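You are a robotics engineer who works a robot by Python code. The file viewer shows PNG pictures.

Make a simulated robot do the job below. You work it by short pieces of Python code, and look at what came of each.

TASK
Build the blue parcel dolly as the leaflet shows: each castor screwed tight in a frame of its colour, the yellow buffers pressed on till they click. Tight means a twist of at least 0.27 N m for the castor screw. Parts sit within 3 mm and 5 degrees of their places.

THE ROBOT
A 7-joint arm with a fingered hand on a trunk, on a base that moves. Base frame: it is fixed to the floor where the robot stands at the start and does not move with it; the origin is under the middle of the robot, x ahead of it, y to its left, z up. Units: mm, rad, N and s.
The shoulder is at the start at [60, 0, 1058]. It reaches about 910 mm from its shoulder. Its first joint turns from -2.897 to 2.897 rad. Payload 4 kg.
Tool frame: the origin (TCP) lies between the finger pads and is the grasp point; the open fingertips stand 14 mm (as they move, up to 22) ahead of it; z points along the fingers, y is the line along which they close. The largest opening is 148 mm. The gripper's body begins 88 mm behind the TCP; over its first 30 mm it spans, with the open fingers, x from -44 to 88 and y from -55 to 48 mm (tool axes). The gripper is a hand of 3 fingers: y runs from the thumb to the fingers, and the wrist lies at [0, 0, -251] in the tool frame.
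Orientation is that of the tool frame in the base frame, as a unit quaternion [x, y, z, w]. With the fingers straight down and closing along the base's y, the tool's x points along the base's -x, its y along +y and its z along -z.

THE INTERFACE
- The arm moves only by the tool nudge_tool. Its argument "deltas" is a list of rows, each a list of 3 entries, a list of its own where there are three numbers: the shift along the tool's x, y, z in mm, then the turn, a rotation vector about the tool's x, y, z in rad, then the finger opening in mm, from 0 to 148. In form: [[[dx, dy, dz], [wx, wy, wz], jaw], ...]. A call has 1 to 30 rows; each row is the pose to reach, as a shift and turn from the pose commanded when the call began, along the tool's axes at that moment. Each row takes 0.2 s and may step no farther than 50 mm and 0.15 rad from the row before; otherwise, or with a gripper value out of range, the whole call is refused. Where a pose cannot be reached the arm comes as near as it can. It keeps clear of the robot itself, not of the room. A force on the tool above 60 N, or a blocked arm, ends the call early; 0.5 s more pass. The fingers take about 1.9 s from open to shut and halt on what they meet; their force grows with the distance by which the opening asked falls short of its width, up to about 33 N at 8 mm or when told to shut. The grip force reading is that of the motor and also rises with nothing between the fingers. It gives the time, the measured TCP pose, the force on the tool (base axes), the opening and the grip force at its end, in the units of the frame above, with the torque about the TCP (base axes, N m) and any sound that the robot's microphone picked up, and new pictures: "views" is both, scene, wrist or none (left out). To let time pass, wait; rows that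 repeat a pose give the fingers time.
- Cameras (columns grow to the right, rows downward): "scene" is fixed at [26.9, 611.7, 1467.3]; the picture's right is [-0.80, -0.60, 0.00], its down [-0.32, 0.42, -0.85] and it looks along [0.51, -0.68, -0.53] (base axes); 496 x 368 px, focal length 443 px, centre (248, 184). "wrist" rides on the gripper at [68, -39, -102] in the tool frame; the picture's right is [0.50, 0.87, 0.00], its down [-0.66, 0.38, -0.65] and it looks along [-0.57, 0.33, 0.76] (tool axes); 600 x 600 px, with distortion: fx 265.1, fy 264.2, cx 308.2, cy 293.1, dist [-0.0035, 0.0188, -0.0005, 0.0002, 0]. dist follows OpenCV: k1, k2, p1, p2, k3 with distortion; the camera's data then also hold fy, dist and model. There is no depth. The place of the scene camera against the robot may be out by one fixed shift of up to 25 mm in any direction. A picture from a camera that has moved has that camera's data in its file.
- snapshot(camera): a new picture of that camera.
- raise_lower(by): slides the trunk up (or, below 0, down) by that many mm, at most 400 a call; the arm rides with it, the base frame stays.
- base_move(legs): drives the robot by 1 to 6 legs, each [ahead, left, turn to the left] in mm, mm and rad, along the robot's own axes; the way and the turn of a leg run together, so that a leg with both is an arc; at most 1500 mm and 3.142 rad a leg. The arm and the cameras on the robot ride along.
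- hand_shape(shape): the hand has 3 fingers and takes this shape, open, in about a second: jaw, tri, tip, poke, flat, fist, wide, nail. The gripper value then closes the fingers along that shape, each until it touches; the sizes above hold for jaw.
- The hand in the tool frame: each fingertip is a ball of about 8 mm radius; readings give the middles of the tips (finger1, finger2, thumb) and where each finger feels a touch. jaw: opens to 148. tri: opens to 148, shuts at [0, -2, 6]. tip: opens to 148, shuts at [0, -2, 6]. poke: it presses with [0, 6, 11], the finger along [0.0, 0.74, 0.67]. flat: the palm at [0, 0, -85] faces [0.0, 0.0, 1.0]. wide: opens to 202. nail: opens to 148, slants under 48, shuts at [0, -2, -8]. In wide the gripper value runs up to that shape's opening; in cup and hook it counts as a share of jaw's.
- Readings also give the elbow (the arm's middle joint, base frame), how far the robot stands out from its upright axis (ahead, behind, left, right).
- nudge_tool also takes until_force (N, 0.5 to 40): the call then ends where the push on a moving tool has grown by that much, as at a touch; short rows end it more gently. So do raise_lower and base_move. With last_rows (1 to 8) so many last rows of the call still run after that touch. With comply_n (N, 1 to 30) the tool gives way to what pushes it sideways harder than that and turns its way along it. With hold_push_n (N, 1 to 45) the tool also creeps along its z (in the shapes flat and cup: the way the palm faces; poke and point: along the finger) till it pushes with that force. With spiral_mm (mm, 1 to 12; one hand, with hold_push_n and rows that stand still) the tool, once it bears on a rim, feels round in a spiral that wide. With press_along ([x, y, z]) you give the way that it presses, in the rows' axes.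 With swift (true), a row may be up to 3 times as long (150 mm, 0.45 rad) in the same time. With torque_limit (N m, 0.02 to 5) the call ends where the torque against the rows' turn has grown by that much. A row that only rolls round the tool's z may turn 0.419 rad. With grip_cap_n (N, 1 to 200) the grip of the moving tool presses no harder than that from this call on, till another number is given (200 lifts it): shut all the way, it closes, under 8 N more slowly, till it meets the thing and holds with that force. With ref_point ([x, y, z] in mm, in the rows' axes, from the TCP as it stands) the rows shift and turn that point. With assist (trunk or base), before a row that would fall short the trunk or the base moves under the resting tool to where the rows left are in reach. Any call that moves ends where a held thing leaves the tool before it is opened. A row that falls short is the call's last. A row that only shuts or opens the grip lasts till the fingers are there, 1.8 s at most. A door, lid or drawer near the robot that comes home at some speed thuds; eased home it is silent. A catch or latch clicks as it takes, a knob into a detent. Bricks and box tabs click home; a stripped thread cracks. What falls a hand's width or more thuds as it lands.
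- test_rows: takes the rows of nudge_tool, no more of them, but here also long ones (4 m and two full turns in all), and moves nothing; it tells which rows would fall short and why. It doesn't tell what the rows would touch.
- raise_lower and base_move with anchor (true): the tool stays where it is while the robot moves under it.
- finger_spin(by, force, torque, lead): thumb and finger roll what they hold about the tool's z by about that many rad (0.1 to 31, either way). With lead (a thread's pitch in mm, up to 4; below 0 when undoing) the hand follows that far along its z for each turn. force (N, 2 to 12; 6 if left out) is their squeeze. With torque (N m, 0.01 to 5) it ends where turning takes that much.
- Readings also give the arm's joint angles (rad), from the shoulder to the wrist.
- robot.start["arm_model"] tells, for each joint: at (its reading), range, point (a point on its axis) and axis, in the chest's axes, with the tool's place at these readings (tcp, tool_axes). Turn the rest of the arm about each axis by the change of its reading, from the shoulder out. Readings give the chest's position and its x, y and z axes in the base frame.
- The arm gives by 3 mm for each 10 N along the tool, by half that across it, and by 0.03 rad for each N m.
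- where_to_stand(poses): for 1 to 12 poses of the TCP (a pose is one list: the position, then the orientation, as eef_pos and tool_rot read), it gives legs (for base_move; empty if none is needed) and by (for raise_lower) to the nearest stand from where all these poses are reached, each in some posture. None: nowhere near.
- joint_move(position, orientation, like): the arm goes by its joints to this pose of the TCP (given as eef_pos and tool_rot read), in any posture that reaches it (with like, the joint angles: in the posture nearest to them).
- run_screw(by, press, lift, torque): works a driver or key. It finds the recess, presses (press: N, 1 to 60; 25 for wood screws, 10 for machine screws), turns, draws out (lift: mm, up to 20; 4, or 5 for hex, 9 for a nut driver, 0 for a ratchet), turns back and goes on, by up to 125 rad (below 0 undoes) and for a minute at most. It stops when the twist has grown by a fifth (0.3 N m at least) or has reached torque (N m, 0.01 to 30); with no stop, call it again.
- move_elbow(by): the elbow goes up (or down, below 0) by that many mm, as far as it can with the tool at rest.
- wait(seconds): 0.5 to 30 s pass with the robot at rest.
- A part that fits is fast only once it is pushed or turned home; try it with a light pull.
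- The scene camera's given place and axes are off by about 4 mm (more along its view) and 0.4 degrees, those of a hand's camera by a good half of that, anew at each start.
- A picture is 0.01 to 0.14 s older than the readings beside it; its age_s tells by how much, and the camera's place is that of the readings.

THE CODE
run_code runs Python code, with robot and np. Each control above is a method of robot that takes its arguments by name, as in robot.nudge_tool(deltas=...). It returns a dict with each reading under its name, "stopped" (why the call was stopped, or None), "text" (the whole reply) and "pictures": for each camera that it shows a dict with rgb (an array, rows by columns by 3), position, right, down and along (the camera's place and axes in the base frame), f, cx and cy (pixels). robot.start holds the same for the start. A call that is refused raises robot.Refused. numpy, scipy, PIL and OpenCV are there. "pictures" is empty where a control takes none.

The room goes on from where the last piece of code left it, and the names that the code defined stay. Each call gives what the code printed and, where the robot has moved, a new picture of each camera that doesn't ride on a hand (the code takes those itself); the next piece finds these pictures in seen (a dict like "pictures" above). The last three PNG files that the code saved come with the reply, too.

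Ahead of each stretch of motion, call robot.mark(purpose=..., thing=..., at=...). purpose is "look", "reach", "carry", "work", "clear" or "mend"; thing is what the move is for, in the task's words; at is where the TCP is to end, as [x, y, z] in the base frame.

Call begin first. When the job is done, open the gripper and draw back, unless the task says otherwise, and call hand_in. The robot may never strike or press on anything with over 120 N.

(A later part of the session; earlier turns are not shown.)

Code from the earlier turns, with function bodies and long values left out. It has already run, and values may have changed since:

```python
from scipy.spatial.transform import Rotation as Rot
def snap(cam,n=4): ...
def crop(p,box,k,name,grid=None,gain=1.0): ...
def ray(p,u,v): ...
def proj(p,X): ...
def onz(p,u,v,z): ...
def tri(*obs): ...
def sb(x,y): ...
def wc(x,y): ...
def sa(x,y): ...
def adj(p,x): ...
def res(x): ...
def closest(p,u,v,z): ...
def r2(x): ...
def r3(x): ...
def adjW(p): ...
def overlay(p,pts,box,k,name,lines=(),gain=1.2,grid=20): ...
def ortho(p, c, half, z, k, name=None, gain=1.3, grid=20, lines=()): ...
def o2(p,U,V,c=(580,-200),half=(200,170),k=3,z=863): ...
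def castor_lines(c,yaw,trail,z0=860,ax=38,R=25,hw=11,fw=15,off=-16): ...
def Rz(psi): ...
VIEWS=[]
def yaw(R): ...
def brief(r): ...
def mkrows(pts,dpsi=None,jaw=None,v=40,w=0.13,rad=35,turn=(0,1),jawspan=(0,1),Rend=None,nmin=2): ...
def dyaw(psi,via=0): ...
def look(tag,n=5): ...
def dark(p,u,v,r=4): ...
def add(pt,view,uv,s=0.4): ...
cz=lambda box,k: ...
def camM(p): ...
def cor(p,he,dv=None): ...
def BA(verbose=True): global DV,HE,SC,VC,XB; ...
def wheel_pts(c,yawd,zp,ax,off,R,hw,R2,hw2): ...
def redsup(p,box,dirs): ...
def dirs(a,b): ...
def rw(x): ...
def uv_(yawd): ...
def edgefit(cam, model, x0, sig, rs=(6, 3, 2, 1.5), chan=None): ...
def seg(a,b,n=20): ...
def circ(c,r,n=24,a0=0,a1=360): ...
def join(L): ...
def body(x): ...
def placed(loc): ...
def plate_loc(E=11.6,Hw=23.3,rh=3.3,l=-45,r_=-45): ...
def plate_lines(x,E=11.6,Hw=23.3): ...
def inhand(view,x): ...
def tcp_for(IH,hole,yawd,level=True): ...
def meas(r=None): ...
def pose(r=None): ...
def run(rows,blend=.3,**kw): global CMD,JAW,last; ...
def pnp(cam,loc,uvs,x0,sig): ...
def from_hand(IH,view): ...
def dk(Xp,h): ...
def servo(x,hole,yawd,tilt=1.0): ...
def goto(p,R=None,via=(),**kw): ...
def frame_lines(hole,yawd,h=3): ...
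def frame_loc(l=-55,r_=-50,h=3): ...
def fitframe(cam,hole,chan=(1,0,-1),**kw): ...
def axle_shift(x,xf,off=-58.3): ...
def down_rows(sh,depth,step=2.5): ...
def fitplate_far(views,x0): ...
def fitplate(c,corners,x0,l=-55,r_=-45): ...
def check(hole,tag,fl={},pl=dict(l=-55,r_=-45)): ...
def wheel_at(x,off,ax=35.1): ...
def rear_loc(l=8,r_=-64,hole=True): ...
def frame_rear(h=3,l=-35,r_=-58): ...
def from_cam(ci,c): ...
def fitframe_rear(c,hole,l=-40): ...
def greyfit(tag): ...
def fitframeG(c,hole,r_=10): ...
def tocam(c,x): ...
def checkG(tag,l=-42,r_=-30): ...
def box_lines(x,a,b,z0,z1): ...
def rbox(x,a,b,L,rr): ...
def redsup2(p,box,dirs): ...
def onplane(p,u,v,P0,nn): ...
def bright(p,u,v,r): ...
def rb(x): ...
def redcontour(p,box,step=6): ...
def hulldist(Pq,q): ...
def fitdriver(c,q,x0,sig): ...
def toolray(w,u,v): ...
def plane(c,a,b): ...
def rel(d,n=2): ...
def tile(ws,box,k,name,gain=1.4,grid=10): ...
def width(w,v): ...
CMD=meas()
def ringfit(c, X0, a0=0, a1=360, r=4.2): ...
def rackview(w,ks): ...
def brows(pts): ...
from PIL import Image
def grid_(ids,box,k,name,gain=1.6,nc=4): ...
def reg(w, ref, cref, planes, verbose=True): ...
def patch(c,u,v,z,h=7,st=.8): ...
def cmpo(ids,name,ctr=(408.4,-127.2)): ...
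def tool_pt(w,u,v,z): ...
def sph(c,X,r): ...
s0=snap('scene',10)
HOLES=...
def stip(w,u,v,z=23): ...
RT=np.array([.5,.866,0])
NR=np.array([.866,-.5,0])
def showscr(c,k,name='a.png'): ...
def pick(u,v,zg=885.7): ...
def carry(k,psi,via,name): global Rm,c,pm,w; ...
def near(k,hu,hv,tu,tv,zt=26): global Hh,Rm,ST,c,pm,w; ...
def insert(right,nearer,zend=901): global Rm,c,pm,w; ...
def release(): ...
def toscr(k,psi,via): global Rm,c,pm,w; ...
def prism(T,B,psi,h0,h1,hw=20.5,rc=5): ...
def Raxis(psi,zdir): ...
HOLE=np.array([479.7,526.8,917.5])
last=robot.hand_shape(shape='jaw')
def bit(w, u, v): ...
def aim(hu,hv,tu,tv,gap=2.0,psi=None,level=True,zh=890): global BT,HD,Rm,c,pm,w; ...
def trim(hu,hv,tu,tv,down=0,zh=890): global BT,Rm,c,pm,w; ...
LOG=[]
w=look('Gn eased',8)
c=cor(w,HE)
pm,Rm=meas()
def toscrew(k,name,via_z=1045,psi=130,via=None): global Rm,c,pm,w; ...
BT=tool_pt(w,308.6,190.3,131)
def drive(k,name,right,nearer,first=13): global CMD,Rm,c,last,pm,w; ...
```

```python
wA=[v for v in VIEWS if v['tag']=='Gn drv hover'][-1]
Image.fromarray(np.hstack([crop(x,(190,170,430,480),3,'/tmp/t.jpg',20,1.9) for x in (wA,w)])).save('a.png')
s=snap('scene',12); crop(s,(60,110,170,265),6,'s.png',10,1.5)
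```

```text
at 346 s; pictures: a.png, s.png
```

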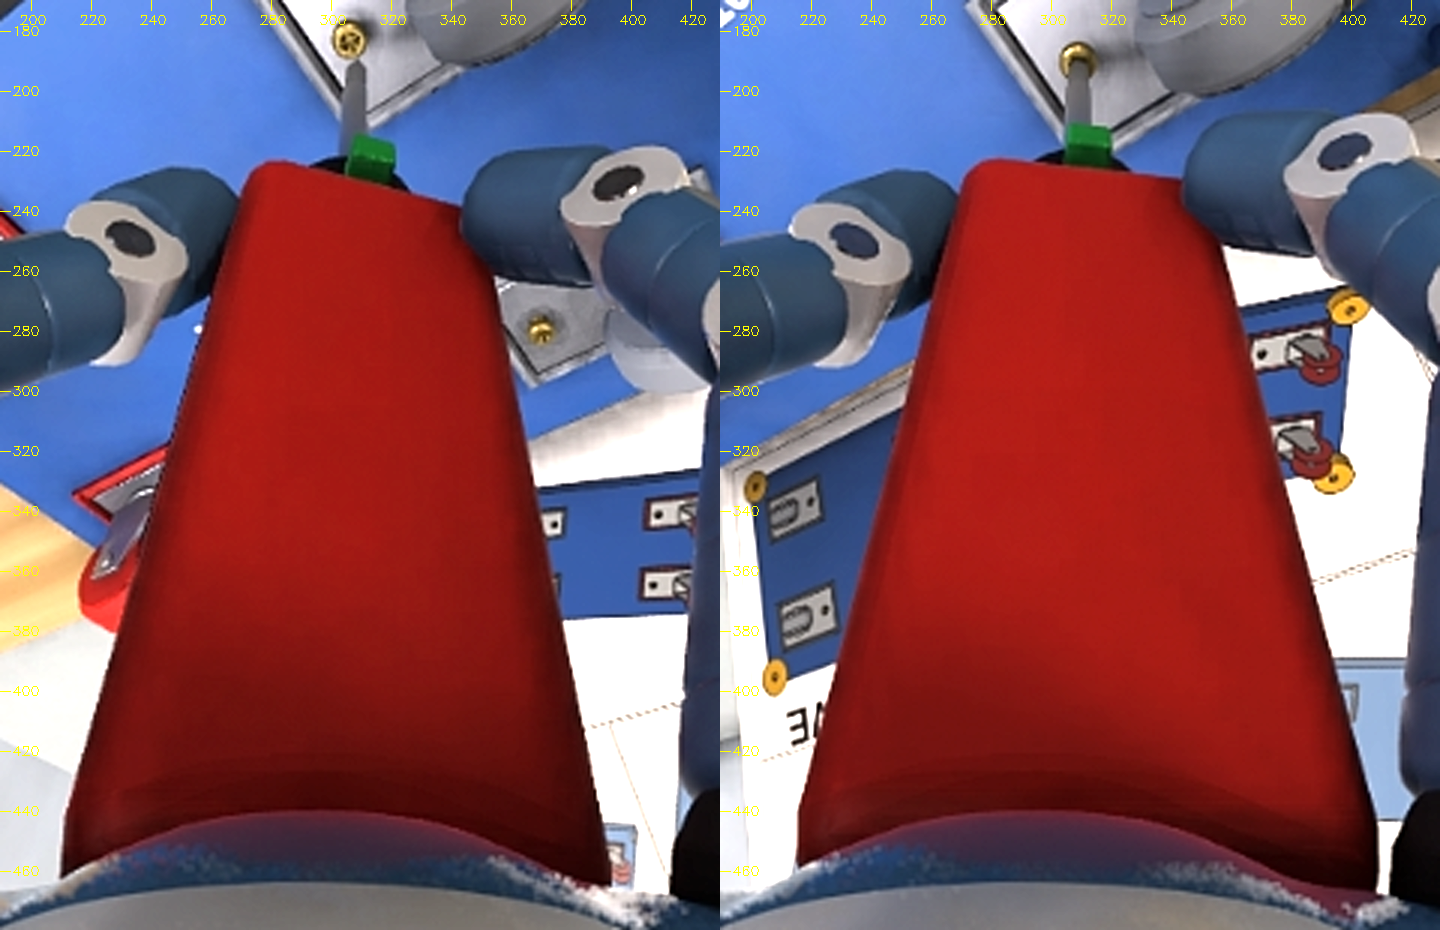

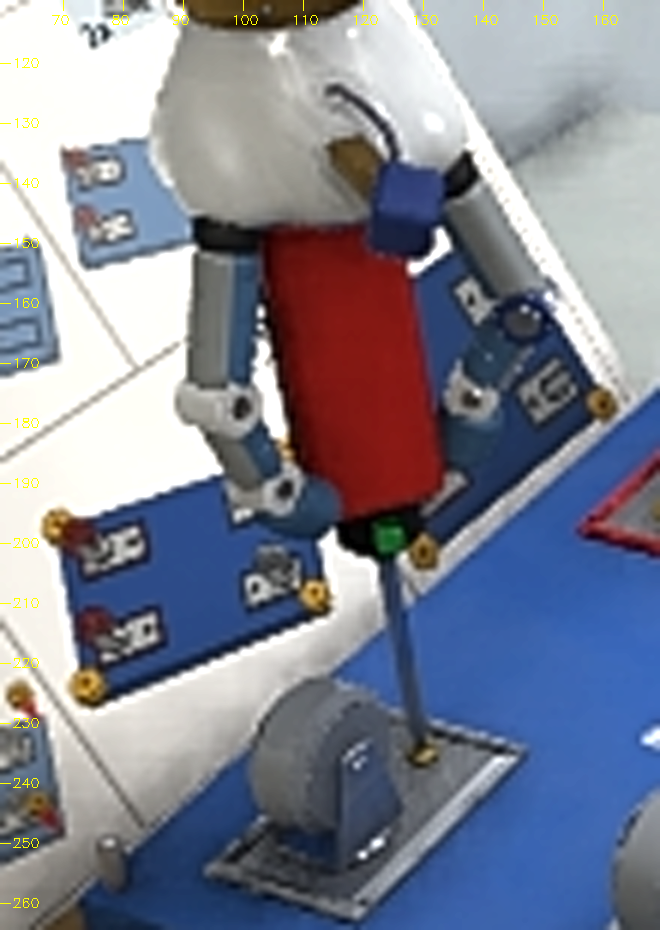

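```python
TOP=np.array([2,2,-86.])
def toscrew(k,name,via_z=1045,psi=130,via=None,gap=5):
    global w,c,pm,Rm
    pm,Rm=meas(); R=Rz(psi); ax=BT-TOP; ax/=np.linalg.norm(ax); R=R@Rot.from_rotvec(np.cross(ax,[0,0,1])).as_matrix()
    p=np.r_[HOLES[k][:2],890+3.5+gap]-R@BT
    robot.mark(purpose='carry',thing='electric driver to the screw of the '+name,at=p.tolist())
    rows=goto(p,R,via=[(pm[0],pm[1],via_z)]+(via or [])+[(p[0],p[1],via_z)],v=30,rad=14,nmin=6)
    t=robot.test_rows(deltas=rows); print(len(rows),t['text']); assert t['text'].startswith('every')
    run(rows)
    w=look(k+' drv hover',8); c=cor(w,HE); pm,Rm=meas()
    crop(w,(285,168,330,208),18,'a.png',5,1.7)
BT=tool_pt(w,309,190.2,131); print(BT)
toscrew('Rf','far red castor',via_z=1047,psi=135)
```

```text
[ -1.2   4.1 131. ]
9 every row is in reach
fingertips at the last pose, as now bent (base frame): [[666.0, 61.0, 1019.0], [705.0, 27.0, 1020.0], [662.0, 13.0, 1019.0]]
dev [-1.5  1.  -4.9] [ 0.4  0.4 -0.3]
pos [ 679.8   31.1 1024.6] yaw 134.7 tilt [-1.4  0.6] F [0.0, 0.1, -3.9] T [-0.03, -0.01, -0.03] open 42.8 gf 33.1 stop None
   q [0.26, 0.88, 0.374, 1.004, -0.284, 1.328, -0.721] tips [[32.1, 11.5, 6.0], [-20.1, 16.0, 4.5], [-0.1, -25.3, 5.0]]
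   > touch: [[28.0, 10.3, 6.5], [-16.7, 14.1, 3.1], [2.1, -21.0, 4.6]]
   > joints allow a turn about the tool's z of: [4.014, -2.443]
at 348 s; pictures: scene, a.png
```

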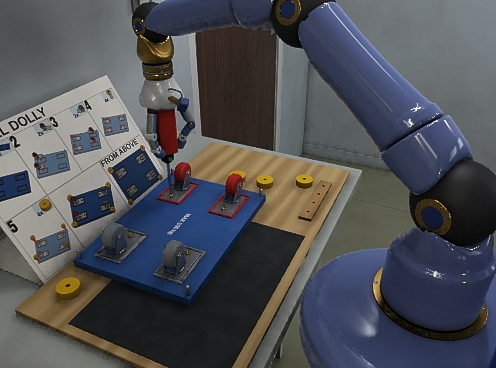

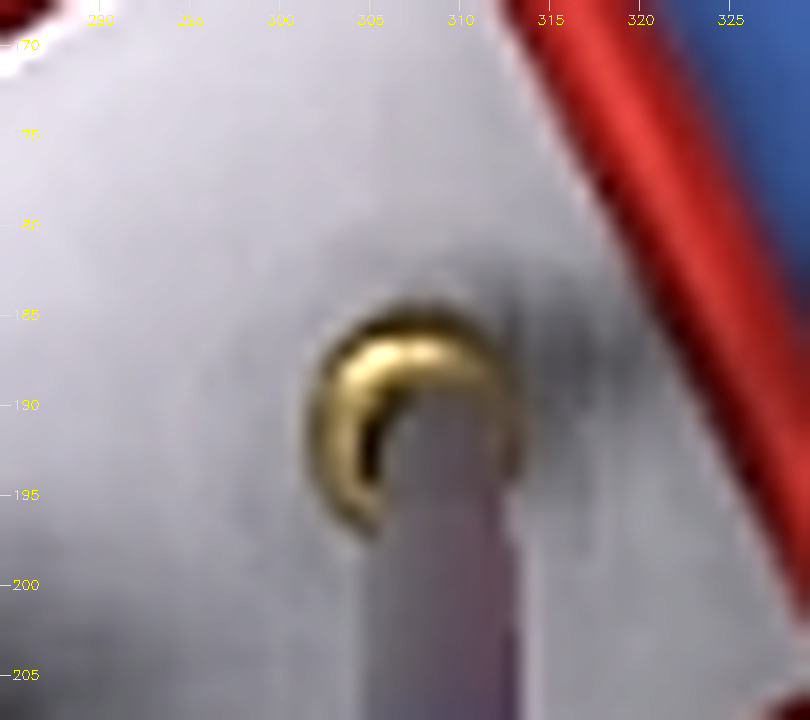

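```python
def trim(hu,hv,tu,tv,down=0,zh=890,k=.85):
    global w,c,pm,Rm,BT
    c=cor(w,HE); pm,Rm=meas(); BT=bit(w,tu,tv); d=(onz(c,hu,hv,zh)-(pm+Rm@BT))*k; print('off',d)
    run(brows([(d[0]*.3,d[1]*.3,-down),(d[0],d[1],-down)]))
    w=look('trimmed',8); c=cor(w,HE); pm,Rm=meas()
    crop(w,(285,168,330,208),18,'a.png',5,1.7)
trim(307.7,192,309.2,188.7,-1.2)
```

```text
off [ 3.3 -1.4 -3.1]
dev [ 0.4 -0.1 -3.2] [ 0.3  0.1 -0.2]
pos [ 684.5   28.9 1026.1] yaw 134.7 tilt [-1.2  0.6] F [0.8, -1.2, -3.6] T [-0.03, 0.0, 0.01] open 42.9 gf 33.0 stop None
   q [0.258, 0.892, 0.372, 0.976, -0.284, 1.342, -0.728] tips [[32.1, 11.5, 6.0], [-20.1, 16.0, 4.5], [-0.1, -25.3, 5.0]]
   > touch: [[27.6, 9.4, 6.3], [-15.4, 14.4, 3.7], [1.7, -20.0, 4.8]]
   > joints allow a turn about the tool's z of: [4.014, -2.443]
at 349 s; pictures: scene, a.png
```

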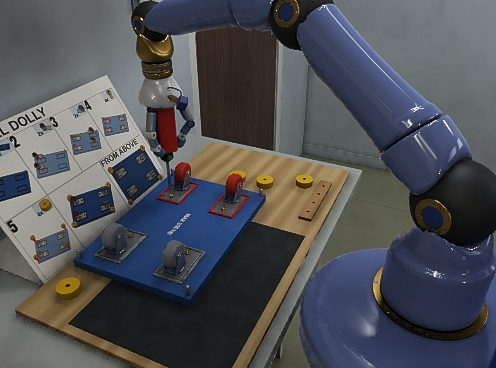

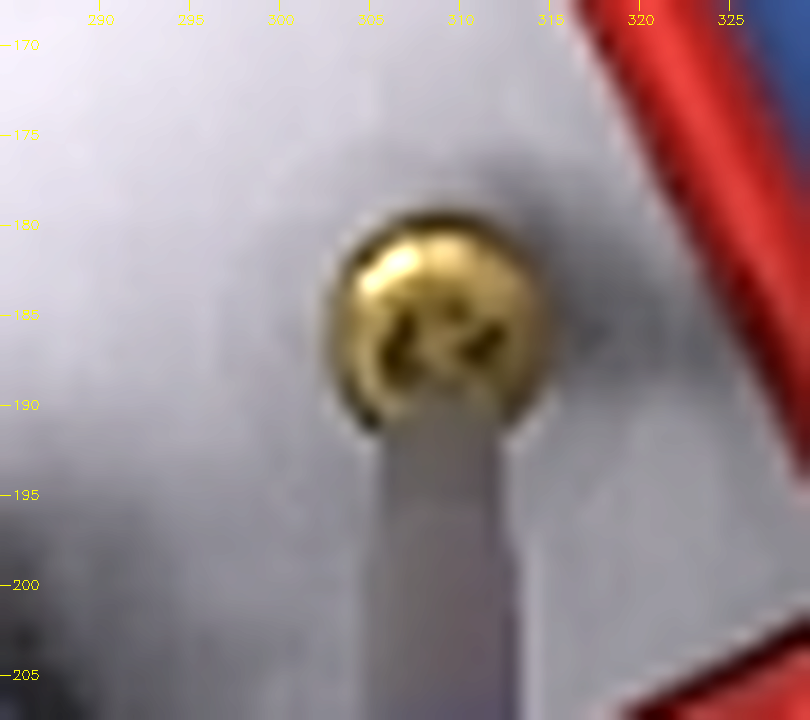

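```python
def drive(k,name,right,nearer,N=19):
    global w,c,pm,Rm,CMD,last
    robot.mark(purpose='work',thing='castor screw of the '+name,at=[pm[0],pm[1],1016])
    d=right*RT+nearer*NR
    def short(rows,**kw):
        global last,CMD
        last=robot.nudge_tool(deltas=rows,**kw); CMD=meas(); LOG.append(last)
        print(last['clock'],last['eef_pos'],'F',last['wrist_force'],'T',last['wrist_torque'],last['fingertips'],last['stopped'],[l for l in last['text'].split('\n') if 'sound' in l or 'heard' in l]); return last
    r=short([[[float(d[0]),float(d[1]),0],[0,0,.002*(i+1)],0] for i in range(N)],hold_push_n=15,torque_limit=.33)
    for i in range(3):
        if r['stopped'] or r['wrist_torque'][2]>.31: break
        r=short([[[0,0,0],[0,0,.003*(j+1)],0] for j in range(5)],hold_push_n=15,torque_limit=.33)
    run([[[0,0,-3.5],[0,0,0],0],[[0,0,-6],[0,0,0],0]]); CMD=meas()
    w=look(k+' eased',8); c=cor(w,HE); pm,Rm=meas()
    crop(w,(285,168,330,208),14,'a.png',5,1.7)
drive('Rf','far red castor',-.2,1.0)
```

```text
352.8 [682.1, 28.5, 1016.8] F [-0.2, 0.9, -1.0] T [0.01, 0.04, 0.11] [[33.3, 11.2, 6.4], [-19.4, 17.4, 4.2], [-0.1, -25.3, 5.0]] stopped in row 18: the torque grew by the amount asked; the commanded pose is now the measured one []
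dev [ 1.3 -0.2 -4.8] [-0.1  0.4 -0.1]
pos [ 683.5   28.3 1018. ] yaw 133.5 tilt [-1.   0.3] F [-0.5, -0.2, -13.1] T [0.06, 0.12, 0.09] open 42.4 gf 32.7 stop None
   q [0.258, 0.885, 0.363, 1.011, -0.283, 1.307, -0.703] tips [[33.3, 11.2, 6.4], [-19.4, 17.4, 4.2], [-0.1, -25.3, 5.0]]
   > touch: [[29.7, 9.0, 5.8], [-14.6, 15.7, 4.1], [2.2, -21.4, 4.7]]
   > joints allow a turn about the tool's z of: [4.014, -2.443]
at 354 s; pictures: scene, a.png
```

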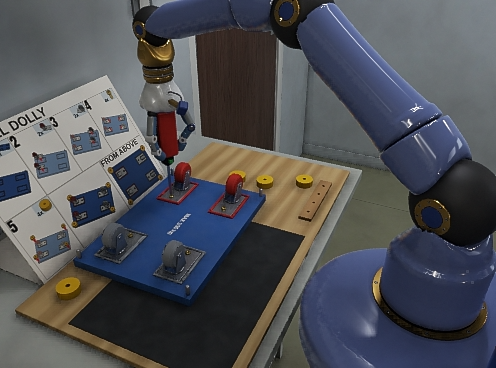

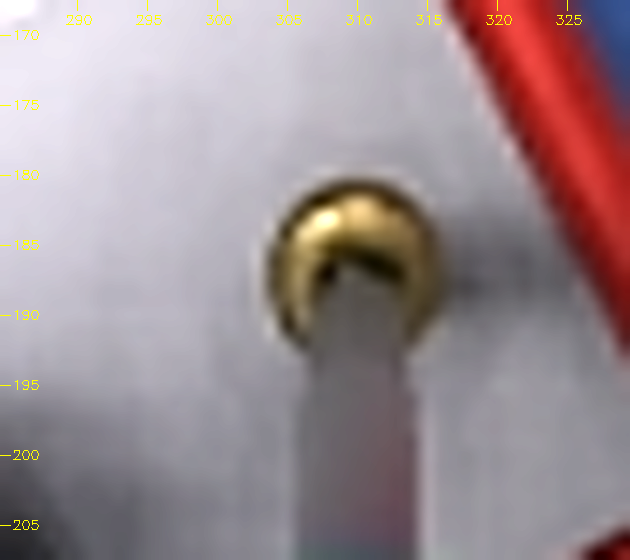

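```python
s=snap('scene',12)
a=crop(s0,(60,150,280,315),3,'/tmp/t.jpg',20,1.4); b=crop(s,(60,150,280,315),3,'/tmp/t.jpg',20,1.4)
df=np.clip(128+4*(b.astype(int)-a.astype(int)),0,255).astype(np.uint8)
Image.fromarray(np.hstack([b,df])).save('s.png')
Image.fromarray(w['rgb']).resize((900,900),Image.LANCZOS).save('w.png')
print(last['text'])
```

```text
clock: 353.6
eef_pos: [683.5, 28.3, 1018.0]
tool_rot: [0.395, 0.919, -0.001, -0.009]
wrist_force: [-0.5, -0.2, -13.1]
wrist_torque: [0.06, 0.12, 0.09]
opening: 42.4
grasp_force: 32.7
shape: jaw
fingertips: [[33.3, 11.2, 6.4], [-19.4, 17.4, 4.2], [-0.1, -25.3, 5.0]]
touch: [[29.7, 9.0, 5.8], [-14.6, 15.7, 4.1], [2.2, -21.4, 4.7]]
joint angles: [0.258, 0.885, 0.363, 1.011, -0.283, 1.307, -0.703]
elbow: [369.5, 20.4, 1325.5]
joints allow a turn about the tool's z of: [4.014, -2.443]
trunk travel left (down, up): [-574.0, 16.0]
robot x, y, heading: [31.1, 82.1, -0.002]
stands out: [721.0, 315.0, 320.0, 319.0]
chest position: [31.4, 78.9, 1136.8]
chest axes: [[1.0, -0.0015, -0.0011], [0.0015, 1.0, 0.0], [0.0011, 0.0, 1.0]]
at 354 s; pictures: s.png, w.png
```

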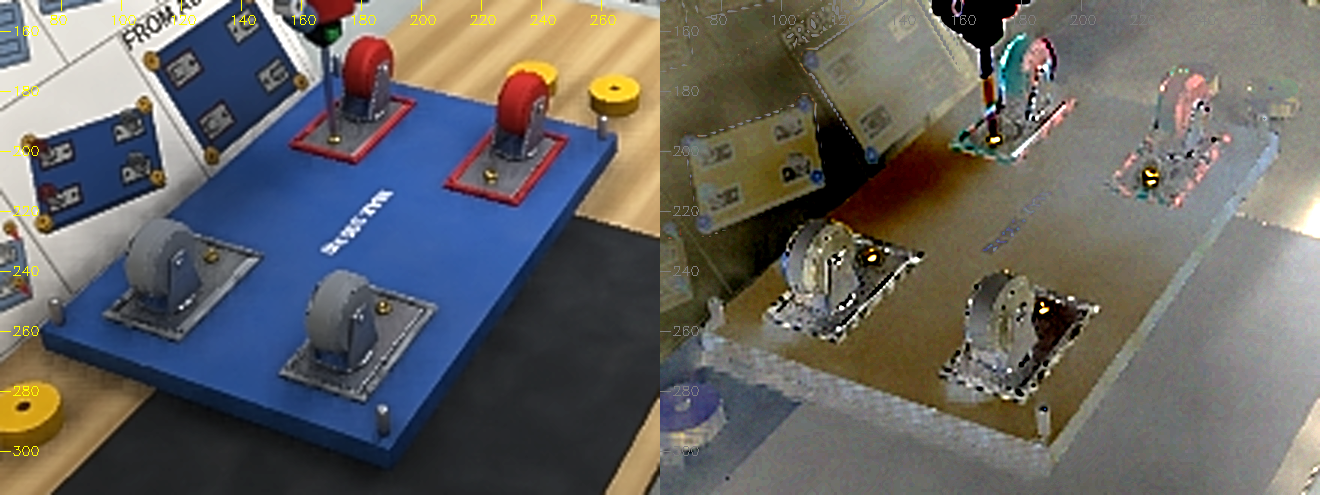

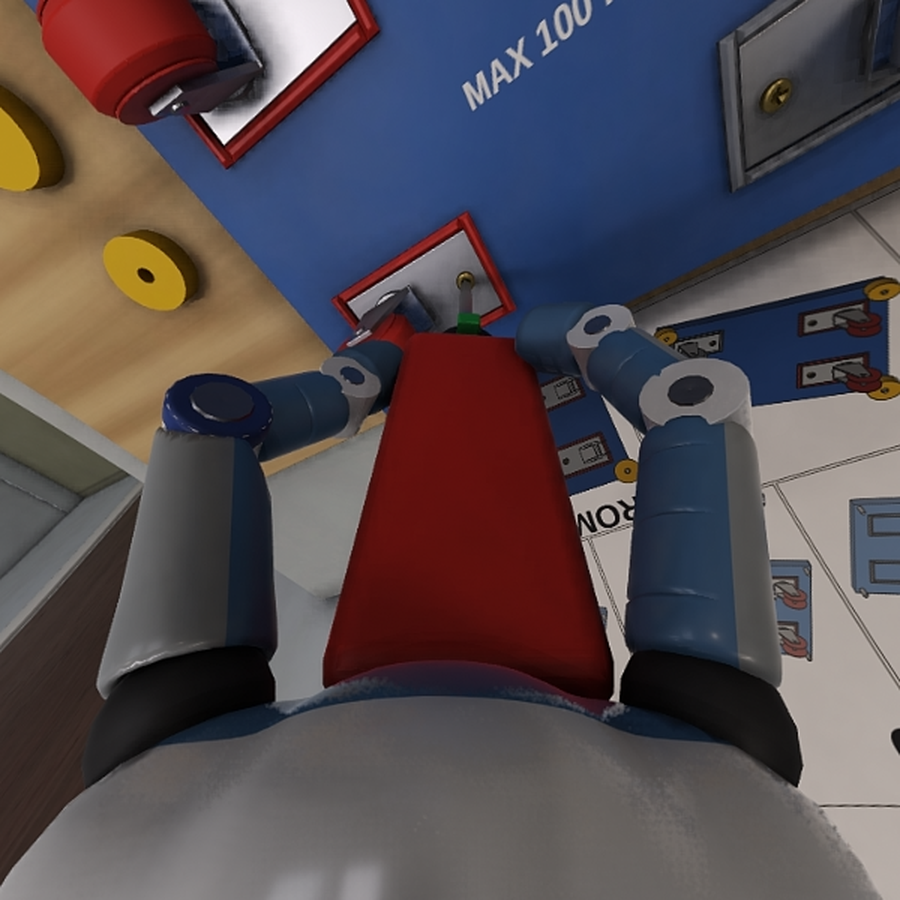

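```python
robot.mark(purpose='mend',thing='electric driver (free the bit from the screw)',at=[pm[0],pm[1],1028])
run([[[0,0,2.5],[0,0,-.015],0],[[0,0,3.5],[0,0,-.035],0]]); CMD=meas()
if abs(last['wrist_torque'][2])<.07:
    run([[[0,0,-z],[0,0,0],0] for z in (2,4.5,8)],until_force=6); CMD=meas()
w=look('Rf out',8); c=cor(w,HE); pm,Rm=meas()
crop(w,(285,168,330,208),14,'a.png',5,1.7)
```

```text
dev [ 0.6 -0.6  4.5] [-0.1 -0.1 -0.3]
pos [ 684.    27.7 1019. ] yaw 135.2 tilt [-0.9  0.2] F [-0.9, 0.9, -2.2] T [0.02, 0.05, -0.02] open 42.4 gf 33.3 stop None
   q [0.26, 0.885, 0.368, 1.012, -0.288, 1.304, -0.731] tips [[33.3, 11.2, 6.4], [-19.4, 17.4, 4.2], [-0.1, -25.3, 5.0]]
   > touch: [[29.0, 9.6, 5.8], [-16.0, 14.6, 3.7], [1.5, -21.5, 4.8]]
   > joints allow a turn about the tool's z of: [4.189, -2.443]
dev [-0.1 -0.1 -0.4] [-0.  0. -0.]
pos [ 684.    27.6 1026.6] yaw 135.2 tilt [-0.9  0.2] F [-0.4, 1.2, -2.7] T [0.0, -0.01, -0.02] open 42.4 gf 33.0 stop None
   q [0.26, 0.878, 0.368, 1.0, -0.286, 1.321, -0.733] tips [[34.2, 9.0, 6.2], [-18.2, 17.4, 4.6], [-0.1, -25.3, 5.0]]
   > touch: [[29.8, 9.9, 6.0], [-13.1, 15.0, 3.9], [1.5, -20.9, 4.9]]
   > joints allow a turn about the tool's z of: [4.189, -2.443]
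at 356 s; pictures: scene, a.png
```

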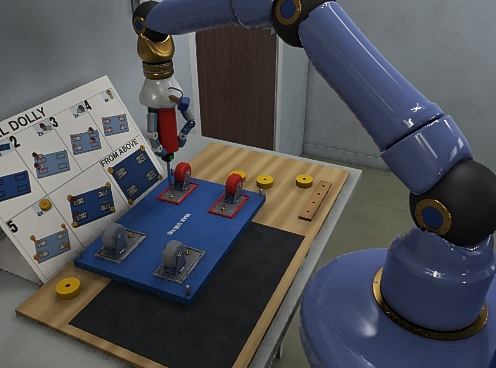

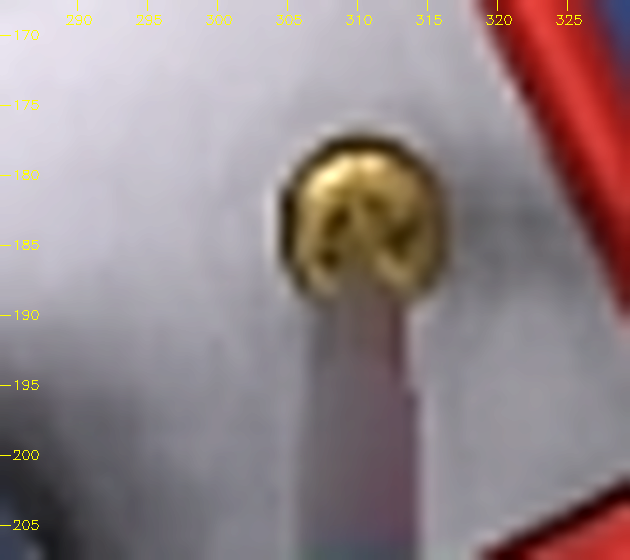

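```python
BT=bit(w,310.2,185.8); TOP=np.array([3,2,-86.]); print(BT)
HOLES['Rn'][:2]=(551.4,0.7)
toscrew('Rn','near red castor',via_z=1046,psi=135,gap=3.5)
```

```text
[  1.9   3.5 131. ]
8 every row is in reach
fingertips at the last pose, as now bent (base frame): [[533.0, 29.0, 1022.0], [575.0, -3.0, 1024.0], [533.0, -20.0, 1023.0]]
dev [ 0.5 -0.2 -0.8] [ 0.2 -0.2  0.2]
pos [ 551.9   -3.2 1027.2] yaw 135.2 tilt [-0.3  0.1] F [-0.2, -0.4, -2.9] T [-0.02, -0.02, -0.03] open 42.4 gf 32.6 stop None
   q [0.471, 0.476, 0.391, 1.705, -0.206, 1.005, -0.799] tips [[34.2, 9.0, 6.2], [-18.2, 17.4, 4.6], [-0.1, -25.3, 5.0]]
   > touch: [[29.6, 9.0, 6.2], [-14.1, 14.8, 4.4], [1.1, -21.2, 4.5]]
   > joints allow a turn about the tool's z of: [4.712, -2.793]
at 358 s; pictures: scene, a.png
```

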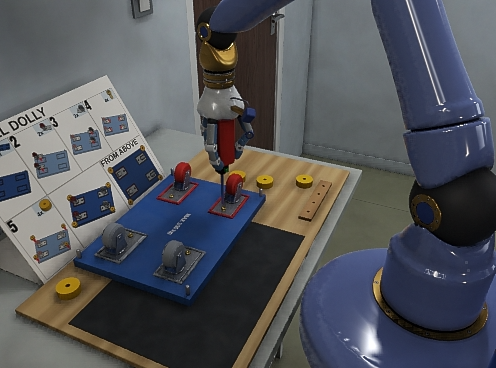

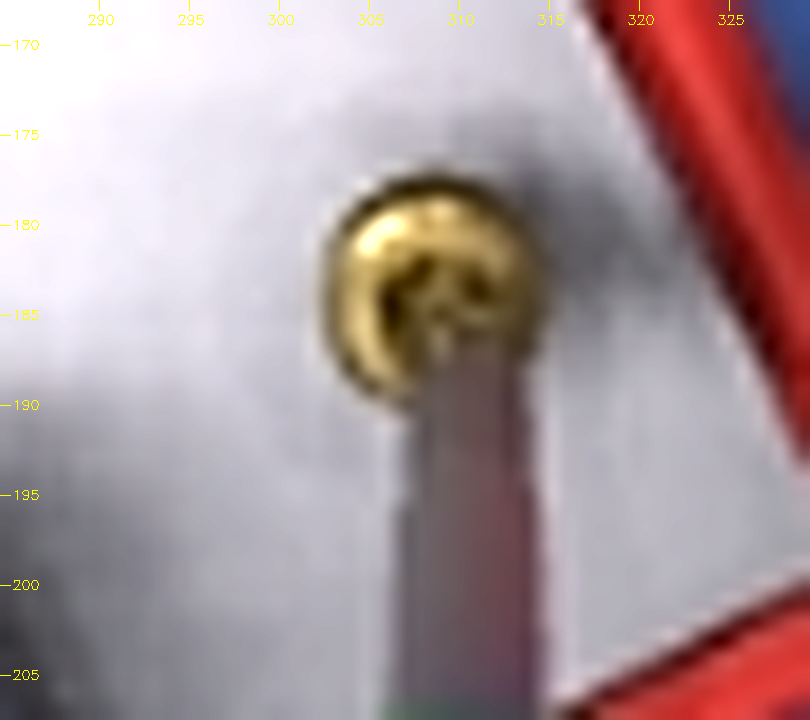

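```python
def drive(k,name,right,nearer,N=22,lim=.35):
    global w,c,pm,Rm,CMD,last
    robot.mark(purpose='work',thing='castor screw of the '+name,at=[pm[0],pm[1],1016])
    d=right*RT+nearer*NR
    def short(rows,**kw):
        global last,CMD
        last=robot.nudge_tool(deltas=rows,**kw); CMD=meas(); LOG.append(last)
        print(last['clock'],last['eef_pos'],'F',last['wrist_force'],'T',last['wrist_torque'],last['fingertips'],last['stopped'],[l for l in last['text'].split('\n') if 'sound' in l or 'heard' in l]); return last
    r=short([[[float(d[0]),float(d[1]),0],[0,0,.0015*(i+1)],0] for i in range(N)],hold_push_n=15,torque_limit=lim)
    for i in range(2):
        if r['stopped'] or r['wrist_torque'][2]>lim: break
        r=short([[[0,0,0],[0,0,.003*(j+1)],0] for j in range(6)],hold_push_n=15,torque_limit=lim-.02)
    if r['stopped']:
        run([[[0,0,0],[0,0,-.035],0]]+[[[0,0,-z],[0,0,-.035],0] for z in (1.5,4.5,9)],until_force=7)
    else:
        run([[[0,0,-3.5],[0,0,0],0],[[0,0,-5],[0,0,0],0]])
    CMD=meas()
    w=look(k+' eased',8); c=cor(w,HE); pm,Rm=meas()
    crop(w,(285,168,330,208),14,'a.png',5,1.7)
drive('Rn','near red castor',-1.5,.2)
s=snap('scene',16); crop(s,(70,150,270,300),7,'s.png',20,1.4)
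```

```text
362.9 [551.6, -2.5, 1016.1] F [0.8, -1.1, 10.6] T [-0.14, 0.05, 0.55] [[34.9, 8.2, 5.2], [-15.7, 18.1, 2.9], [-0.2, -24.5, 3.5]] None []
dev [-1.  -0.4 -3.7] [ 0.1  0.2 -0.2]
pos [ 550.6   -2.9 1017.4] yaw 133.8 tilt [-0.4 -0.3] F [0.4, -0.4, 3.9] T [-0.01, 0.02, 0.0] open 42.6 gf 33.1 stop None
   q [0.459, 0.487, 0.377, 1.717, -0.215, 0.981, -0.768] tips [[35.0, 9.2, 5.8], [-16.5, 17.3, 3.4], [-0.2, -24.5, 3.5]]
   > touch: [[30.3, 7.8, 6.1], [-13.4, 14.8, 3.0], [2.1, -20.9, 4.3]]
   > joints allow a turn about the tool's z of: [4.712, -2.793]
at 364 s; pictures: scene, a.png, s.png
```

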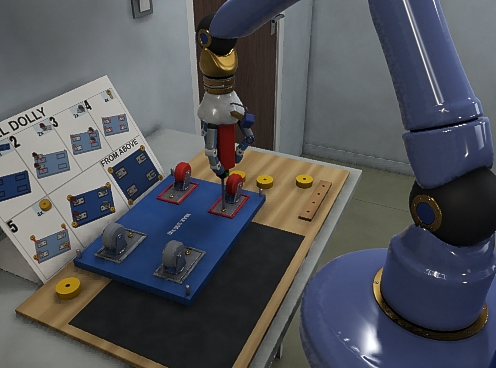

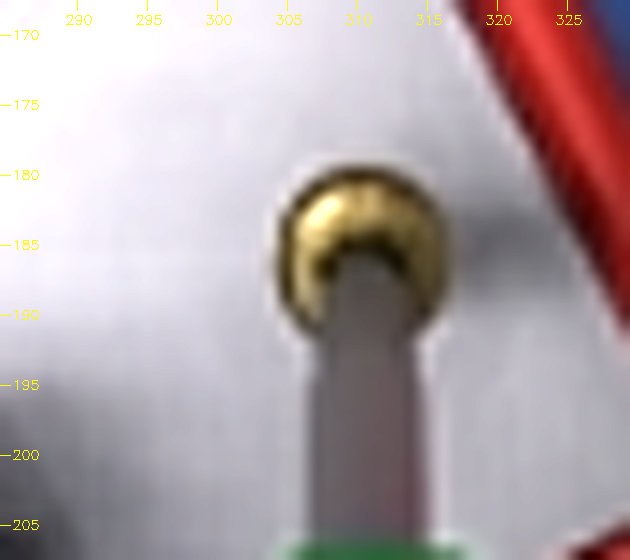

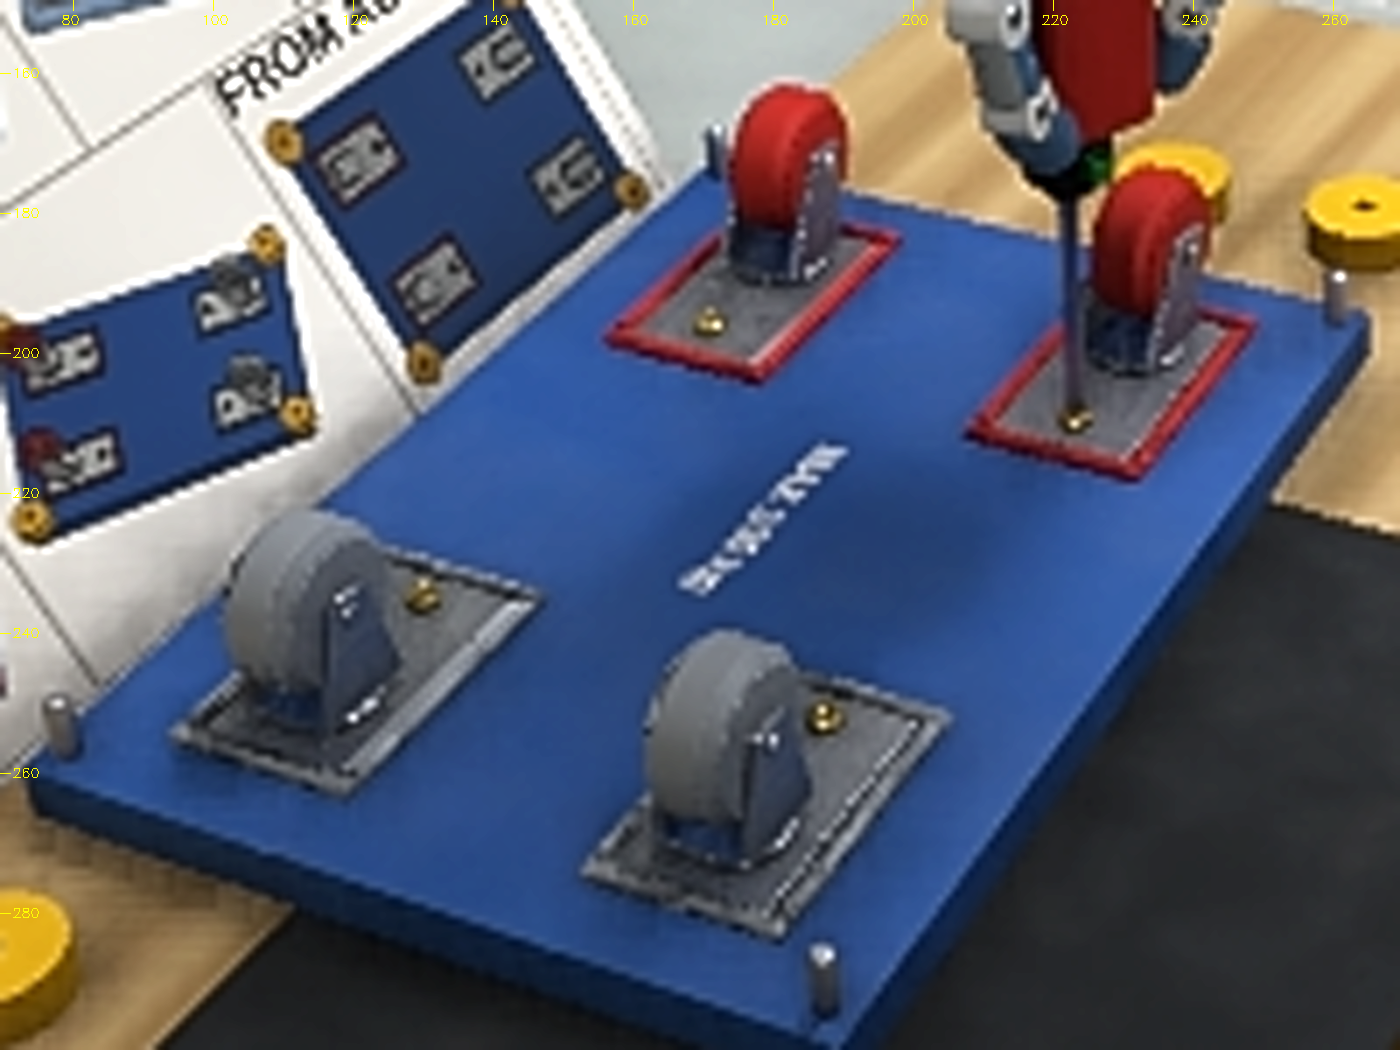

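```python
crop(w,(190,170,430,480),3,'b.png',20,1.9)
im=w['rgb'].astype(float); red=(im[...,0]>2.2*im[...,1])&(im[...,0]>40)
us=np.arange(285,340); vs=[205+np.argmax(red[205:260,u]&red[207:262,u]&red[209:264,u]) for u in us]; k_=np.polyfit(us,vs,1)
a=tool_pt(w,340,np.polyval(k_,340),19)-tool_pt(w,285,np.polyval(k_,285),19); nrm=np.degrees(np.arctan2(a[1],a[0]))-90; print('face normal',nrm)
for v in (400,430):
    uu=np.where(red[v,190:430])[0]+190; print(v,uu.min(),uu.max())
TIP=tool_pt(w,310.5,185.6,134.5); print(TIP)
```

```text
face normal -47.18819838215386
400 227 399
430 219 407
[  1.9   3.9 134.5]
at 364 s; pictures: b.png
```

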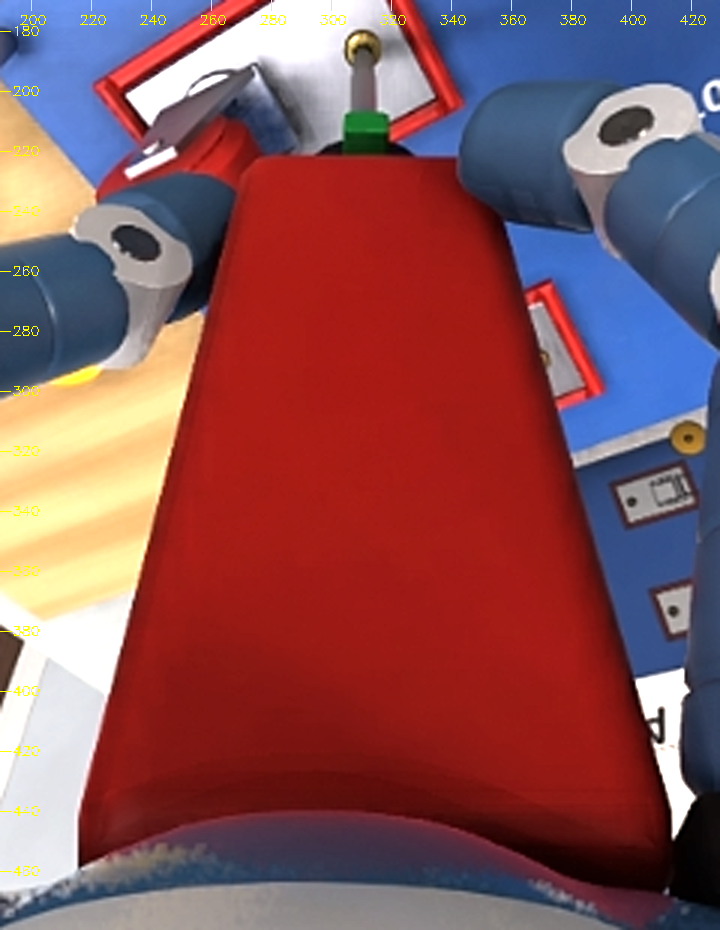

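```python
R=Rz(96); ax=TIP-np.array([3.5,2,-86]); ax/=np.linalg.norm(ax); R=R@Rot.from_rotvec(np.cross(ax,[0,0,1])).as_matrix()
p=HOLE+[0,0,14]-R@TIP
robot.mark(purpose='carry',thing='electric driver back to its block',at=p.tolist())
run([[[0,0,-z],[0,0,-.01],0] for z in (4,9,15)],until_force=14); CMD=meas()
assert last['stopped'] is None and last['eef_pos'][2]>1025
pm,Rm=meas()
rows=goto(p,R,via=[(pm[0],pm[1]+10,1108),(490,330,1112),(p[0],p[1]-10,1100)],v=45,rad=70,turn=(0.15,0.85))
t=robot.test_rows(deltas=rows); print(len(rows),t['text']); assert t['text'].startswith('every')
run(rows)
w=look('driver over block2',6); c=cor(w,HE); pm,Rm=meas()
crop(w,(285,160,335,210),15,'a.png',5,1.4)
Image.fromarray(w['rgb']).save('w.png')
```

```text
dev [-0.  -0.3  0.1] [ 0.1 -0.  -0.7]
pos [ 550.7   -3.1 1032.5] yaw 133.7 tilt [-0.3 -0.2] F [-0.3, 0.4, -2.4] T [-0.02, 0.02, -0.01] open 42.6 gf 33.1 stop None
   q [0.463, 0.468, 0.38, 1.7, -0.204, 1.018, -0.777] tips [[35.0, 9.2, 5.8], [-16.5, 17.3, 3.4], [-0.2, -24.5, 3.5]]
   > touch: [[31.0, 8.2, 6.0], [-12.8, 14.3, 3.6], [1.7, -21.7, 3.9]]
   > joints allow a turn about the tool's z of: [4.712, -2.793]
18 every row is in reach
fingertips at the last pose, as now bent (base frame): [[481.0, 559.0, 1061.0], [495.0, 508.0, 1063.0], [451.0, 521.0, 1062.0]]
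dev [-1.3 -0.9  0.3] [ 0.1 -0.  -0. ]
pos [ 476.   522.8 1066.3] yaw 96.0 tilt [-0.5  0.5] F [-0.5, 0.5, -3.8] T [-0.01, -0.02, -0.01] open 42.3 gf 33.5 stop None
   q [-0.641, 0.824, 0.443, 0.995, -0.314, 1.381, 0.908] tips [[35.6, 9.0, 4.5], [-17.4, 18.0, 3.4], [-0.5, -24.3, 3.9]]
   > touch: [[30.6, 9.1, 4.8], [-13.0, 16.8, 3.2], [1.5, -20.0, 4.9]]
   > joints allow a turn about the tool's z of: [2.269, -4.189]
at 369 s; pictures: scene, a.png, w.png
```

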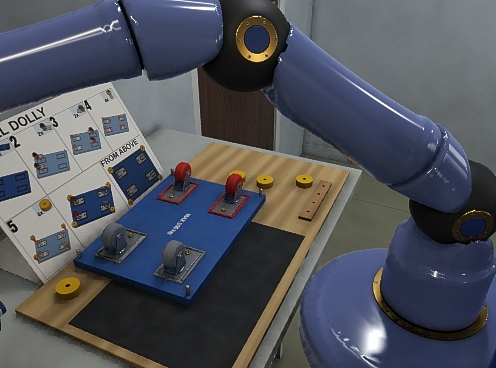

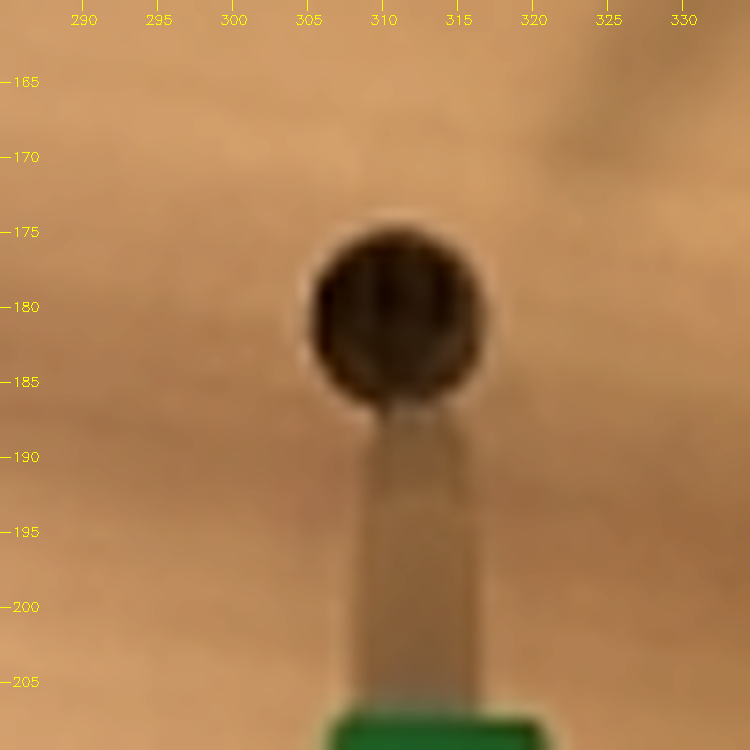

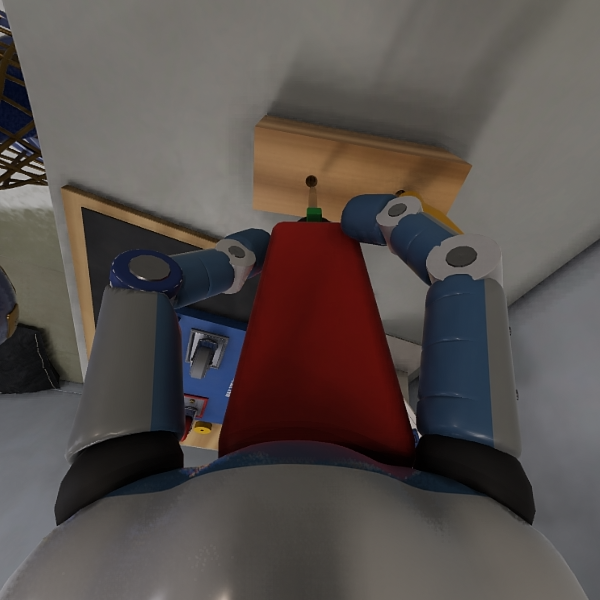

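```python
robot.mark(purpose='carry',thing='electric driver into its block',at=[477,523,987])
d=Rm@(-.8*RT+.5*NR)
pts=[tuple(np.r_[d[:2]*min(1,(i+1)/2),-z]) for i,z in enumerate([5,10,15,20,25,30,35,40,45,50,55,60,65,70,74,77,79,81,83,85])]
run(brows(pts),until_force=4.5)
assert abs(last['eef_pos'][2]-986.5)<3.5
robot.mark(purpose='clear',thing='electric driver',at=[477,523,1105])
d=CMD[1]@np.array([3,2.5,0])
rows=[[[0,0,0],[0,0,0],62]]
for z,j,k in [(3,75,.5),(12,85,1),(32,88,1),(62,88,1),(92,88,1),(110,88,1),(118,88,1)]:
    rows.append([[float(a) for a in CMD[1].T@np.array([d[0]*k,d[1]*k,z])],[0,0,0],j])
run(rows)
w=look('driver released2',6); c=cor(w,HE); pm,Rm=meas()
Image.fromarray(w['rgb']).resize((1100,1100),Image.LANCZOS).save('w.png')
print({k:np.round(v,1).tolist() for k,v in XB.items()})
```

```text
pos [475.9 524.2 986.1] yaw 96.0 tilt [-0.7  0.5] F [-0.3, -0.7, -1.1] T [-0.01, 0.04, 0.0] open 42.2 gf 33.0 stop stopped in row 19: the force on the tool changed by as much as was asked; the commanded pose now lies on the row's line, as far along as the tool got
   q [-0.637, 0.887, 0.414, 1.129, -0.33, 1.189, 0.929] tips [[34.5, 9.0, 5.8], [-17.4, 18.0, 3.4], [-0.5, -24.3, 3.9]]
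   > touch: [[31.1, 8.8, 5.6], [-13.2, 15.5, 4.2], [2.0, -20.3, 4.3]]
   > joints allow a turn about the tool's z of: [2.443, -4.189]
   > stopped in row 19: the force on the tool changed by as much as was asked; the commanded pose now lies on the row's line, as far along as the tool got
dev [-1.1 -0.3  1. ] [ 0.2 -0.2 -0. ]
pos [ 477.   527.1 1105.1] yaw 96.0 tilt [-0.5  0.6] F [-0.1, 0.5, 0.4] T [0.0, 0.01, -0.01] open 87.9 gf 0.1 stop None
   q [-0.675, 0.822, 0.421, 0.864, -0.291, 1.501, 0.883] tips [[44.8, 26.8, 5.8], [-45.1, 26.3, 6.3], [-0.2, -51.6, 6.4]]
   > joints allow a turn about the tool's z of: [2.269, -4.189]
{'buf1': [481.2, -234.1, 875.2], 'buf2': [559.8, -172.3, 875.3], 'buf3': [630.0, -149.9, 875.4], 'buf4': [636.0, 343.4, 875.0], 'deckRn': [515.1, -112.0, 878.1], 'greyA_hole': [510.4, -302.1, 863.0], 'holeGf': [647.5, 185.9, 879.7], 'holeGn': [514.9, 154.7, 879.1], 'holeRf': [683.5, 31.9, 879.3], 'holeRn': [551.8, 0.7, 878.6], 'pinRn': [521.1, -100.0, 897.9], 'rA1': [439.7, -79.5, 861.3], 'rA2': [486.6, -83.7, 862.8], 'rA3': [432.4, -160.6, 862.2], 'redA_hole': [461.8, -93.2, 862.7], 'redB_hole': [682.5, -272.2, 862.4], 'scr1': [432.2, -245.3, 877.8], 'scr2': [423.8, -206.0, 877.7], 'scr3': [415.3, -167.2, 876.2], 'scr4': [406.8, -127.4, 877.4]}
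at 377 s; pictures: scene, w.png
```

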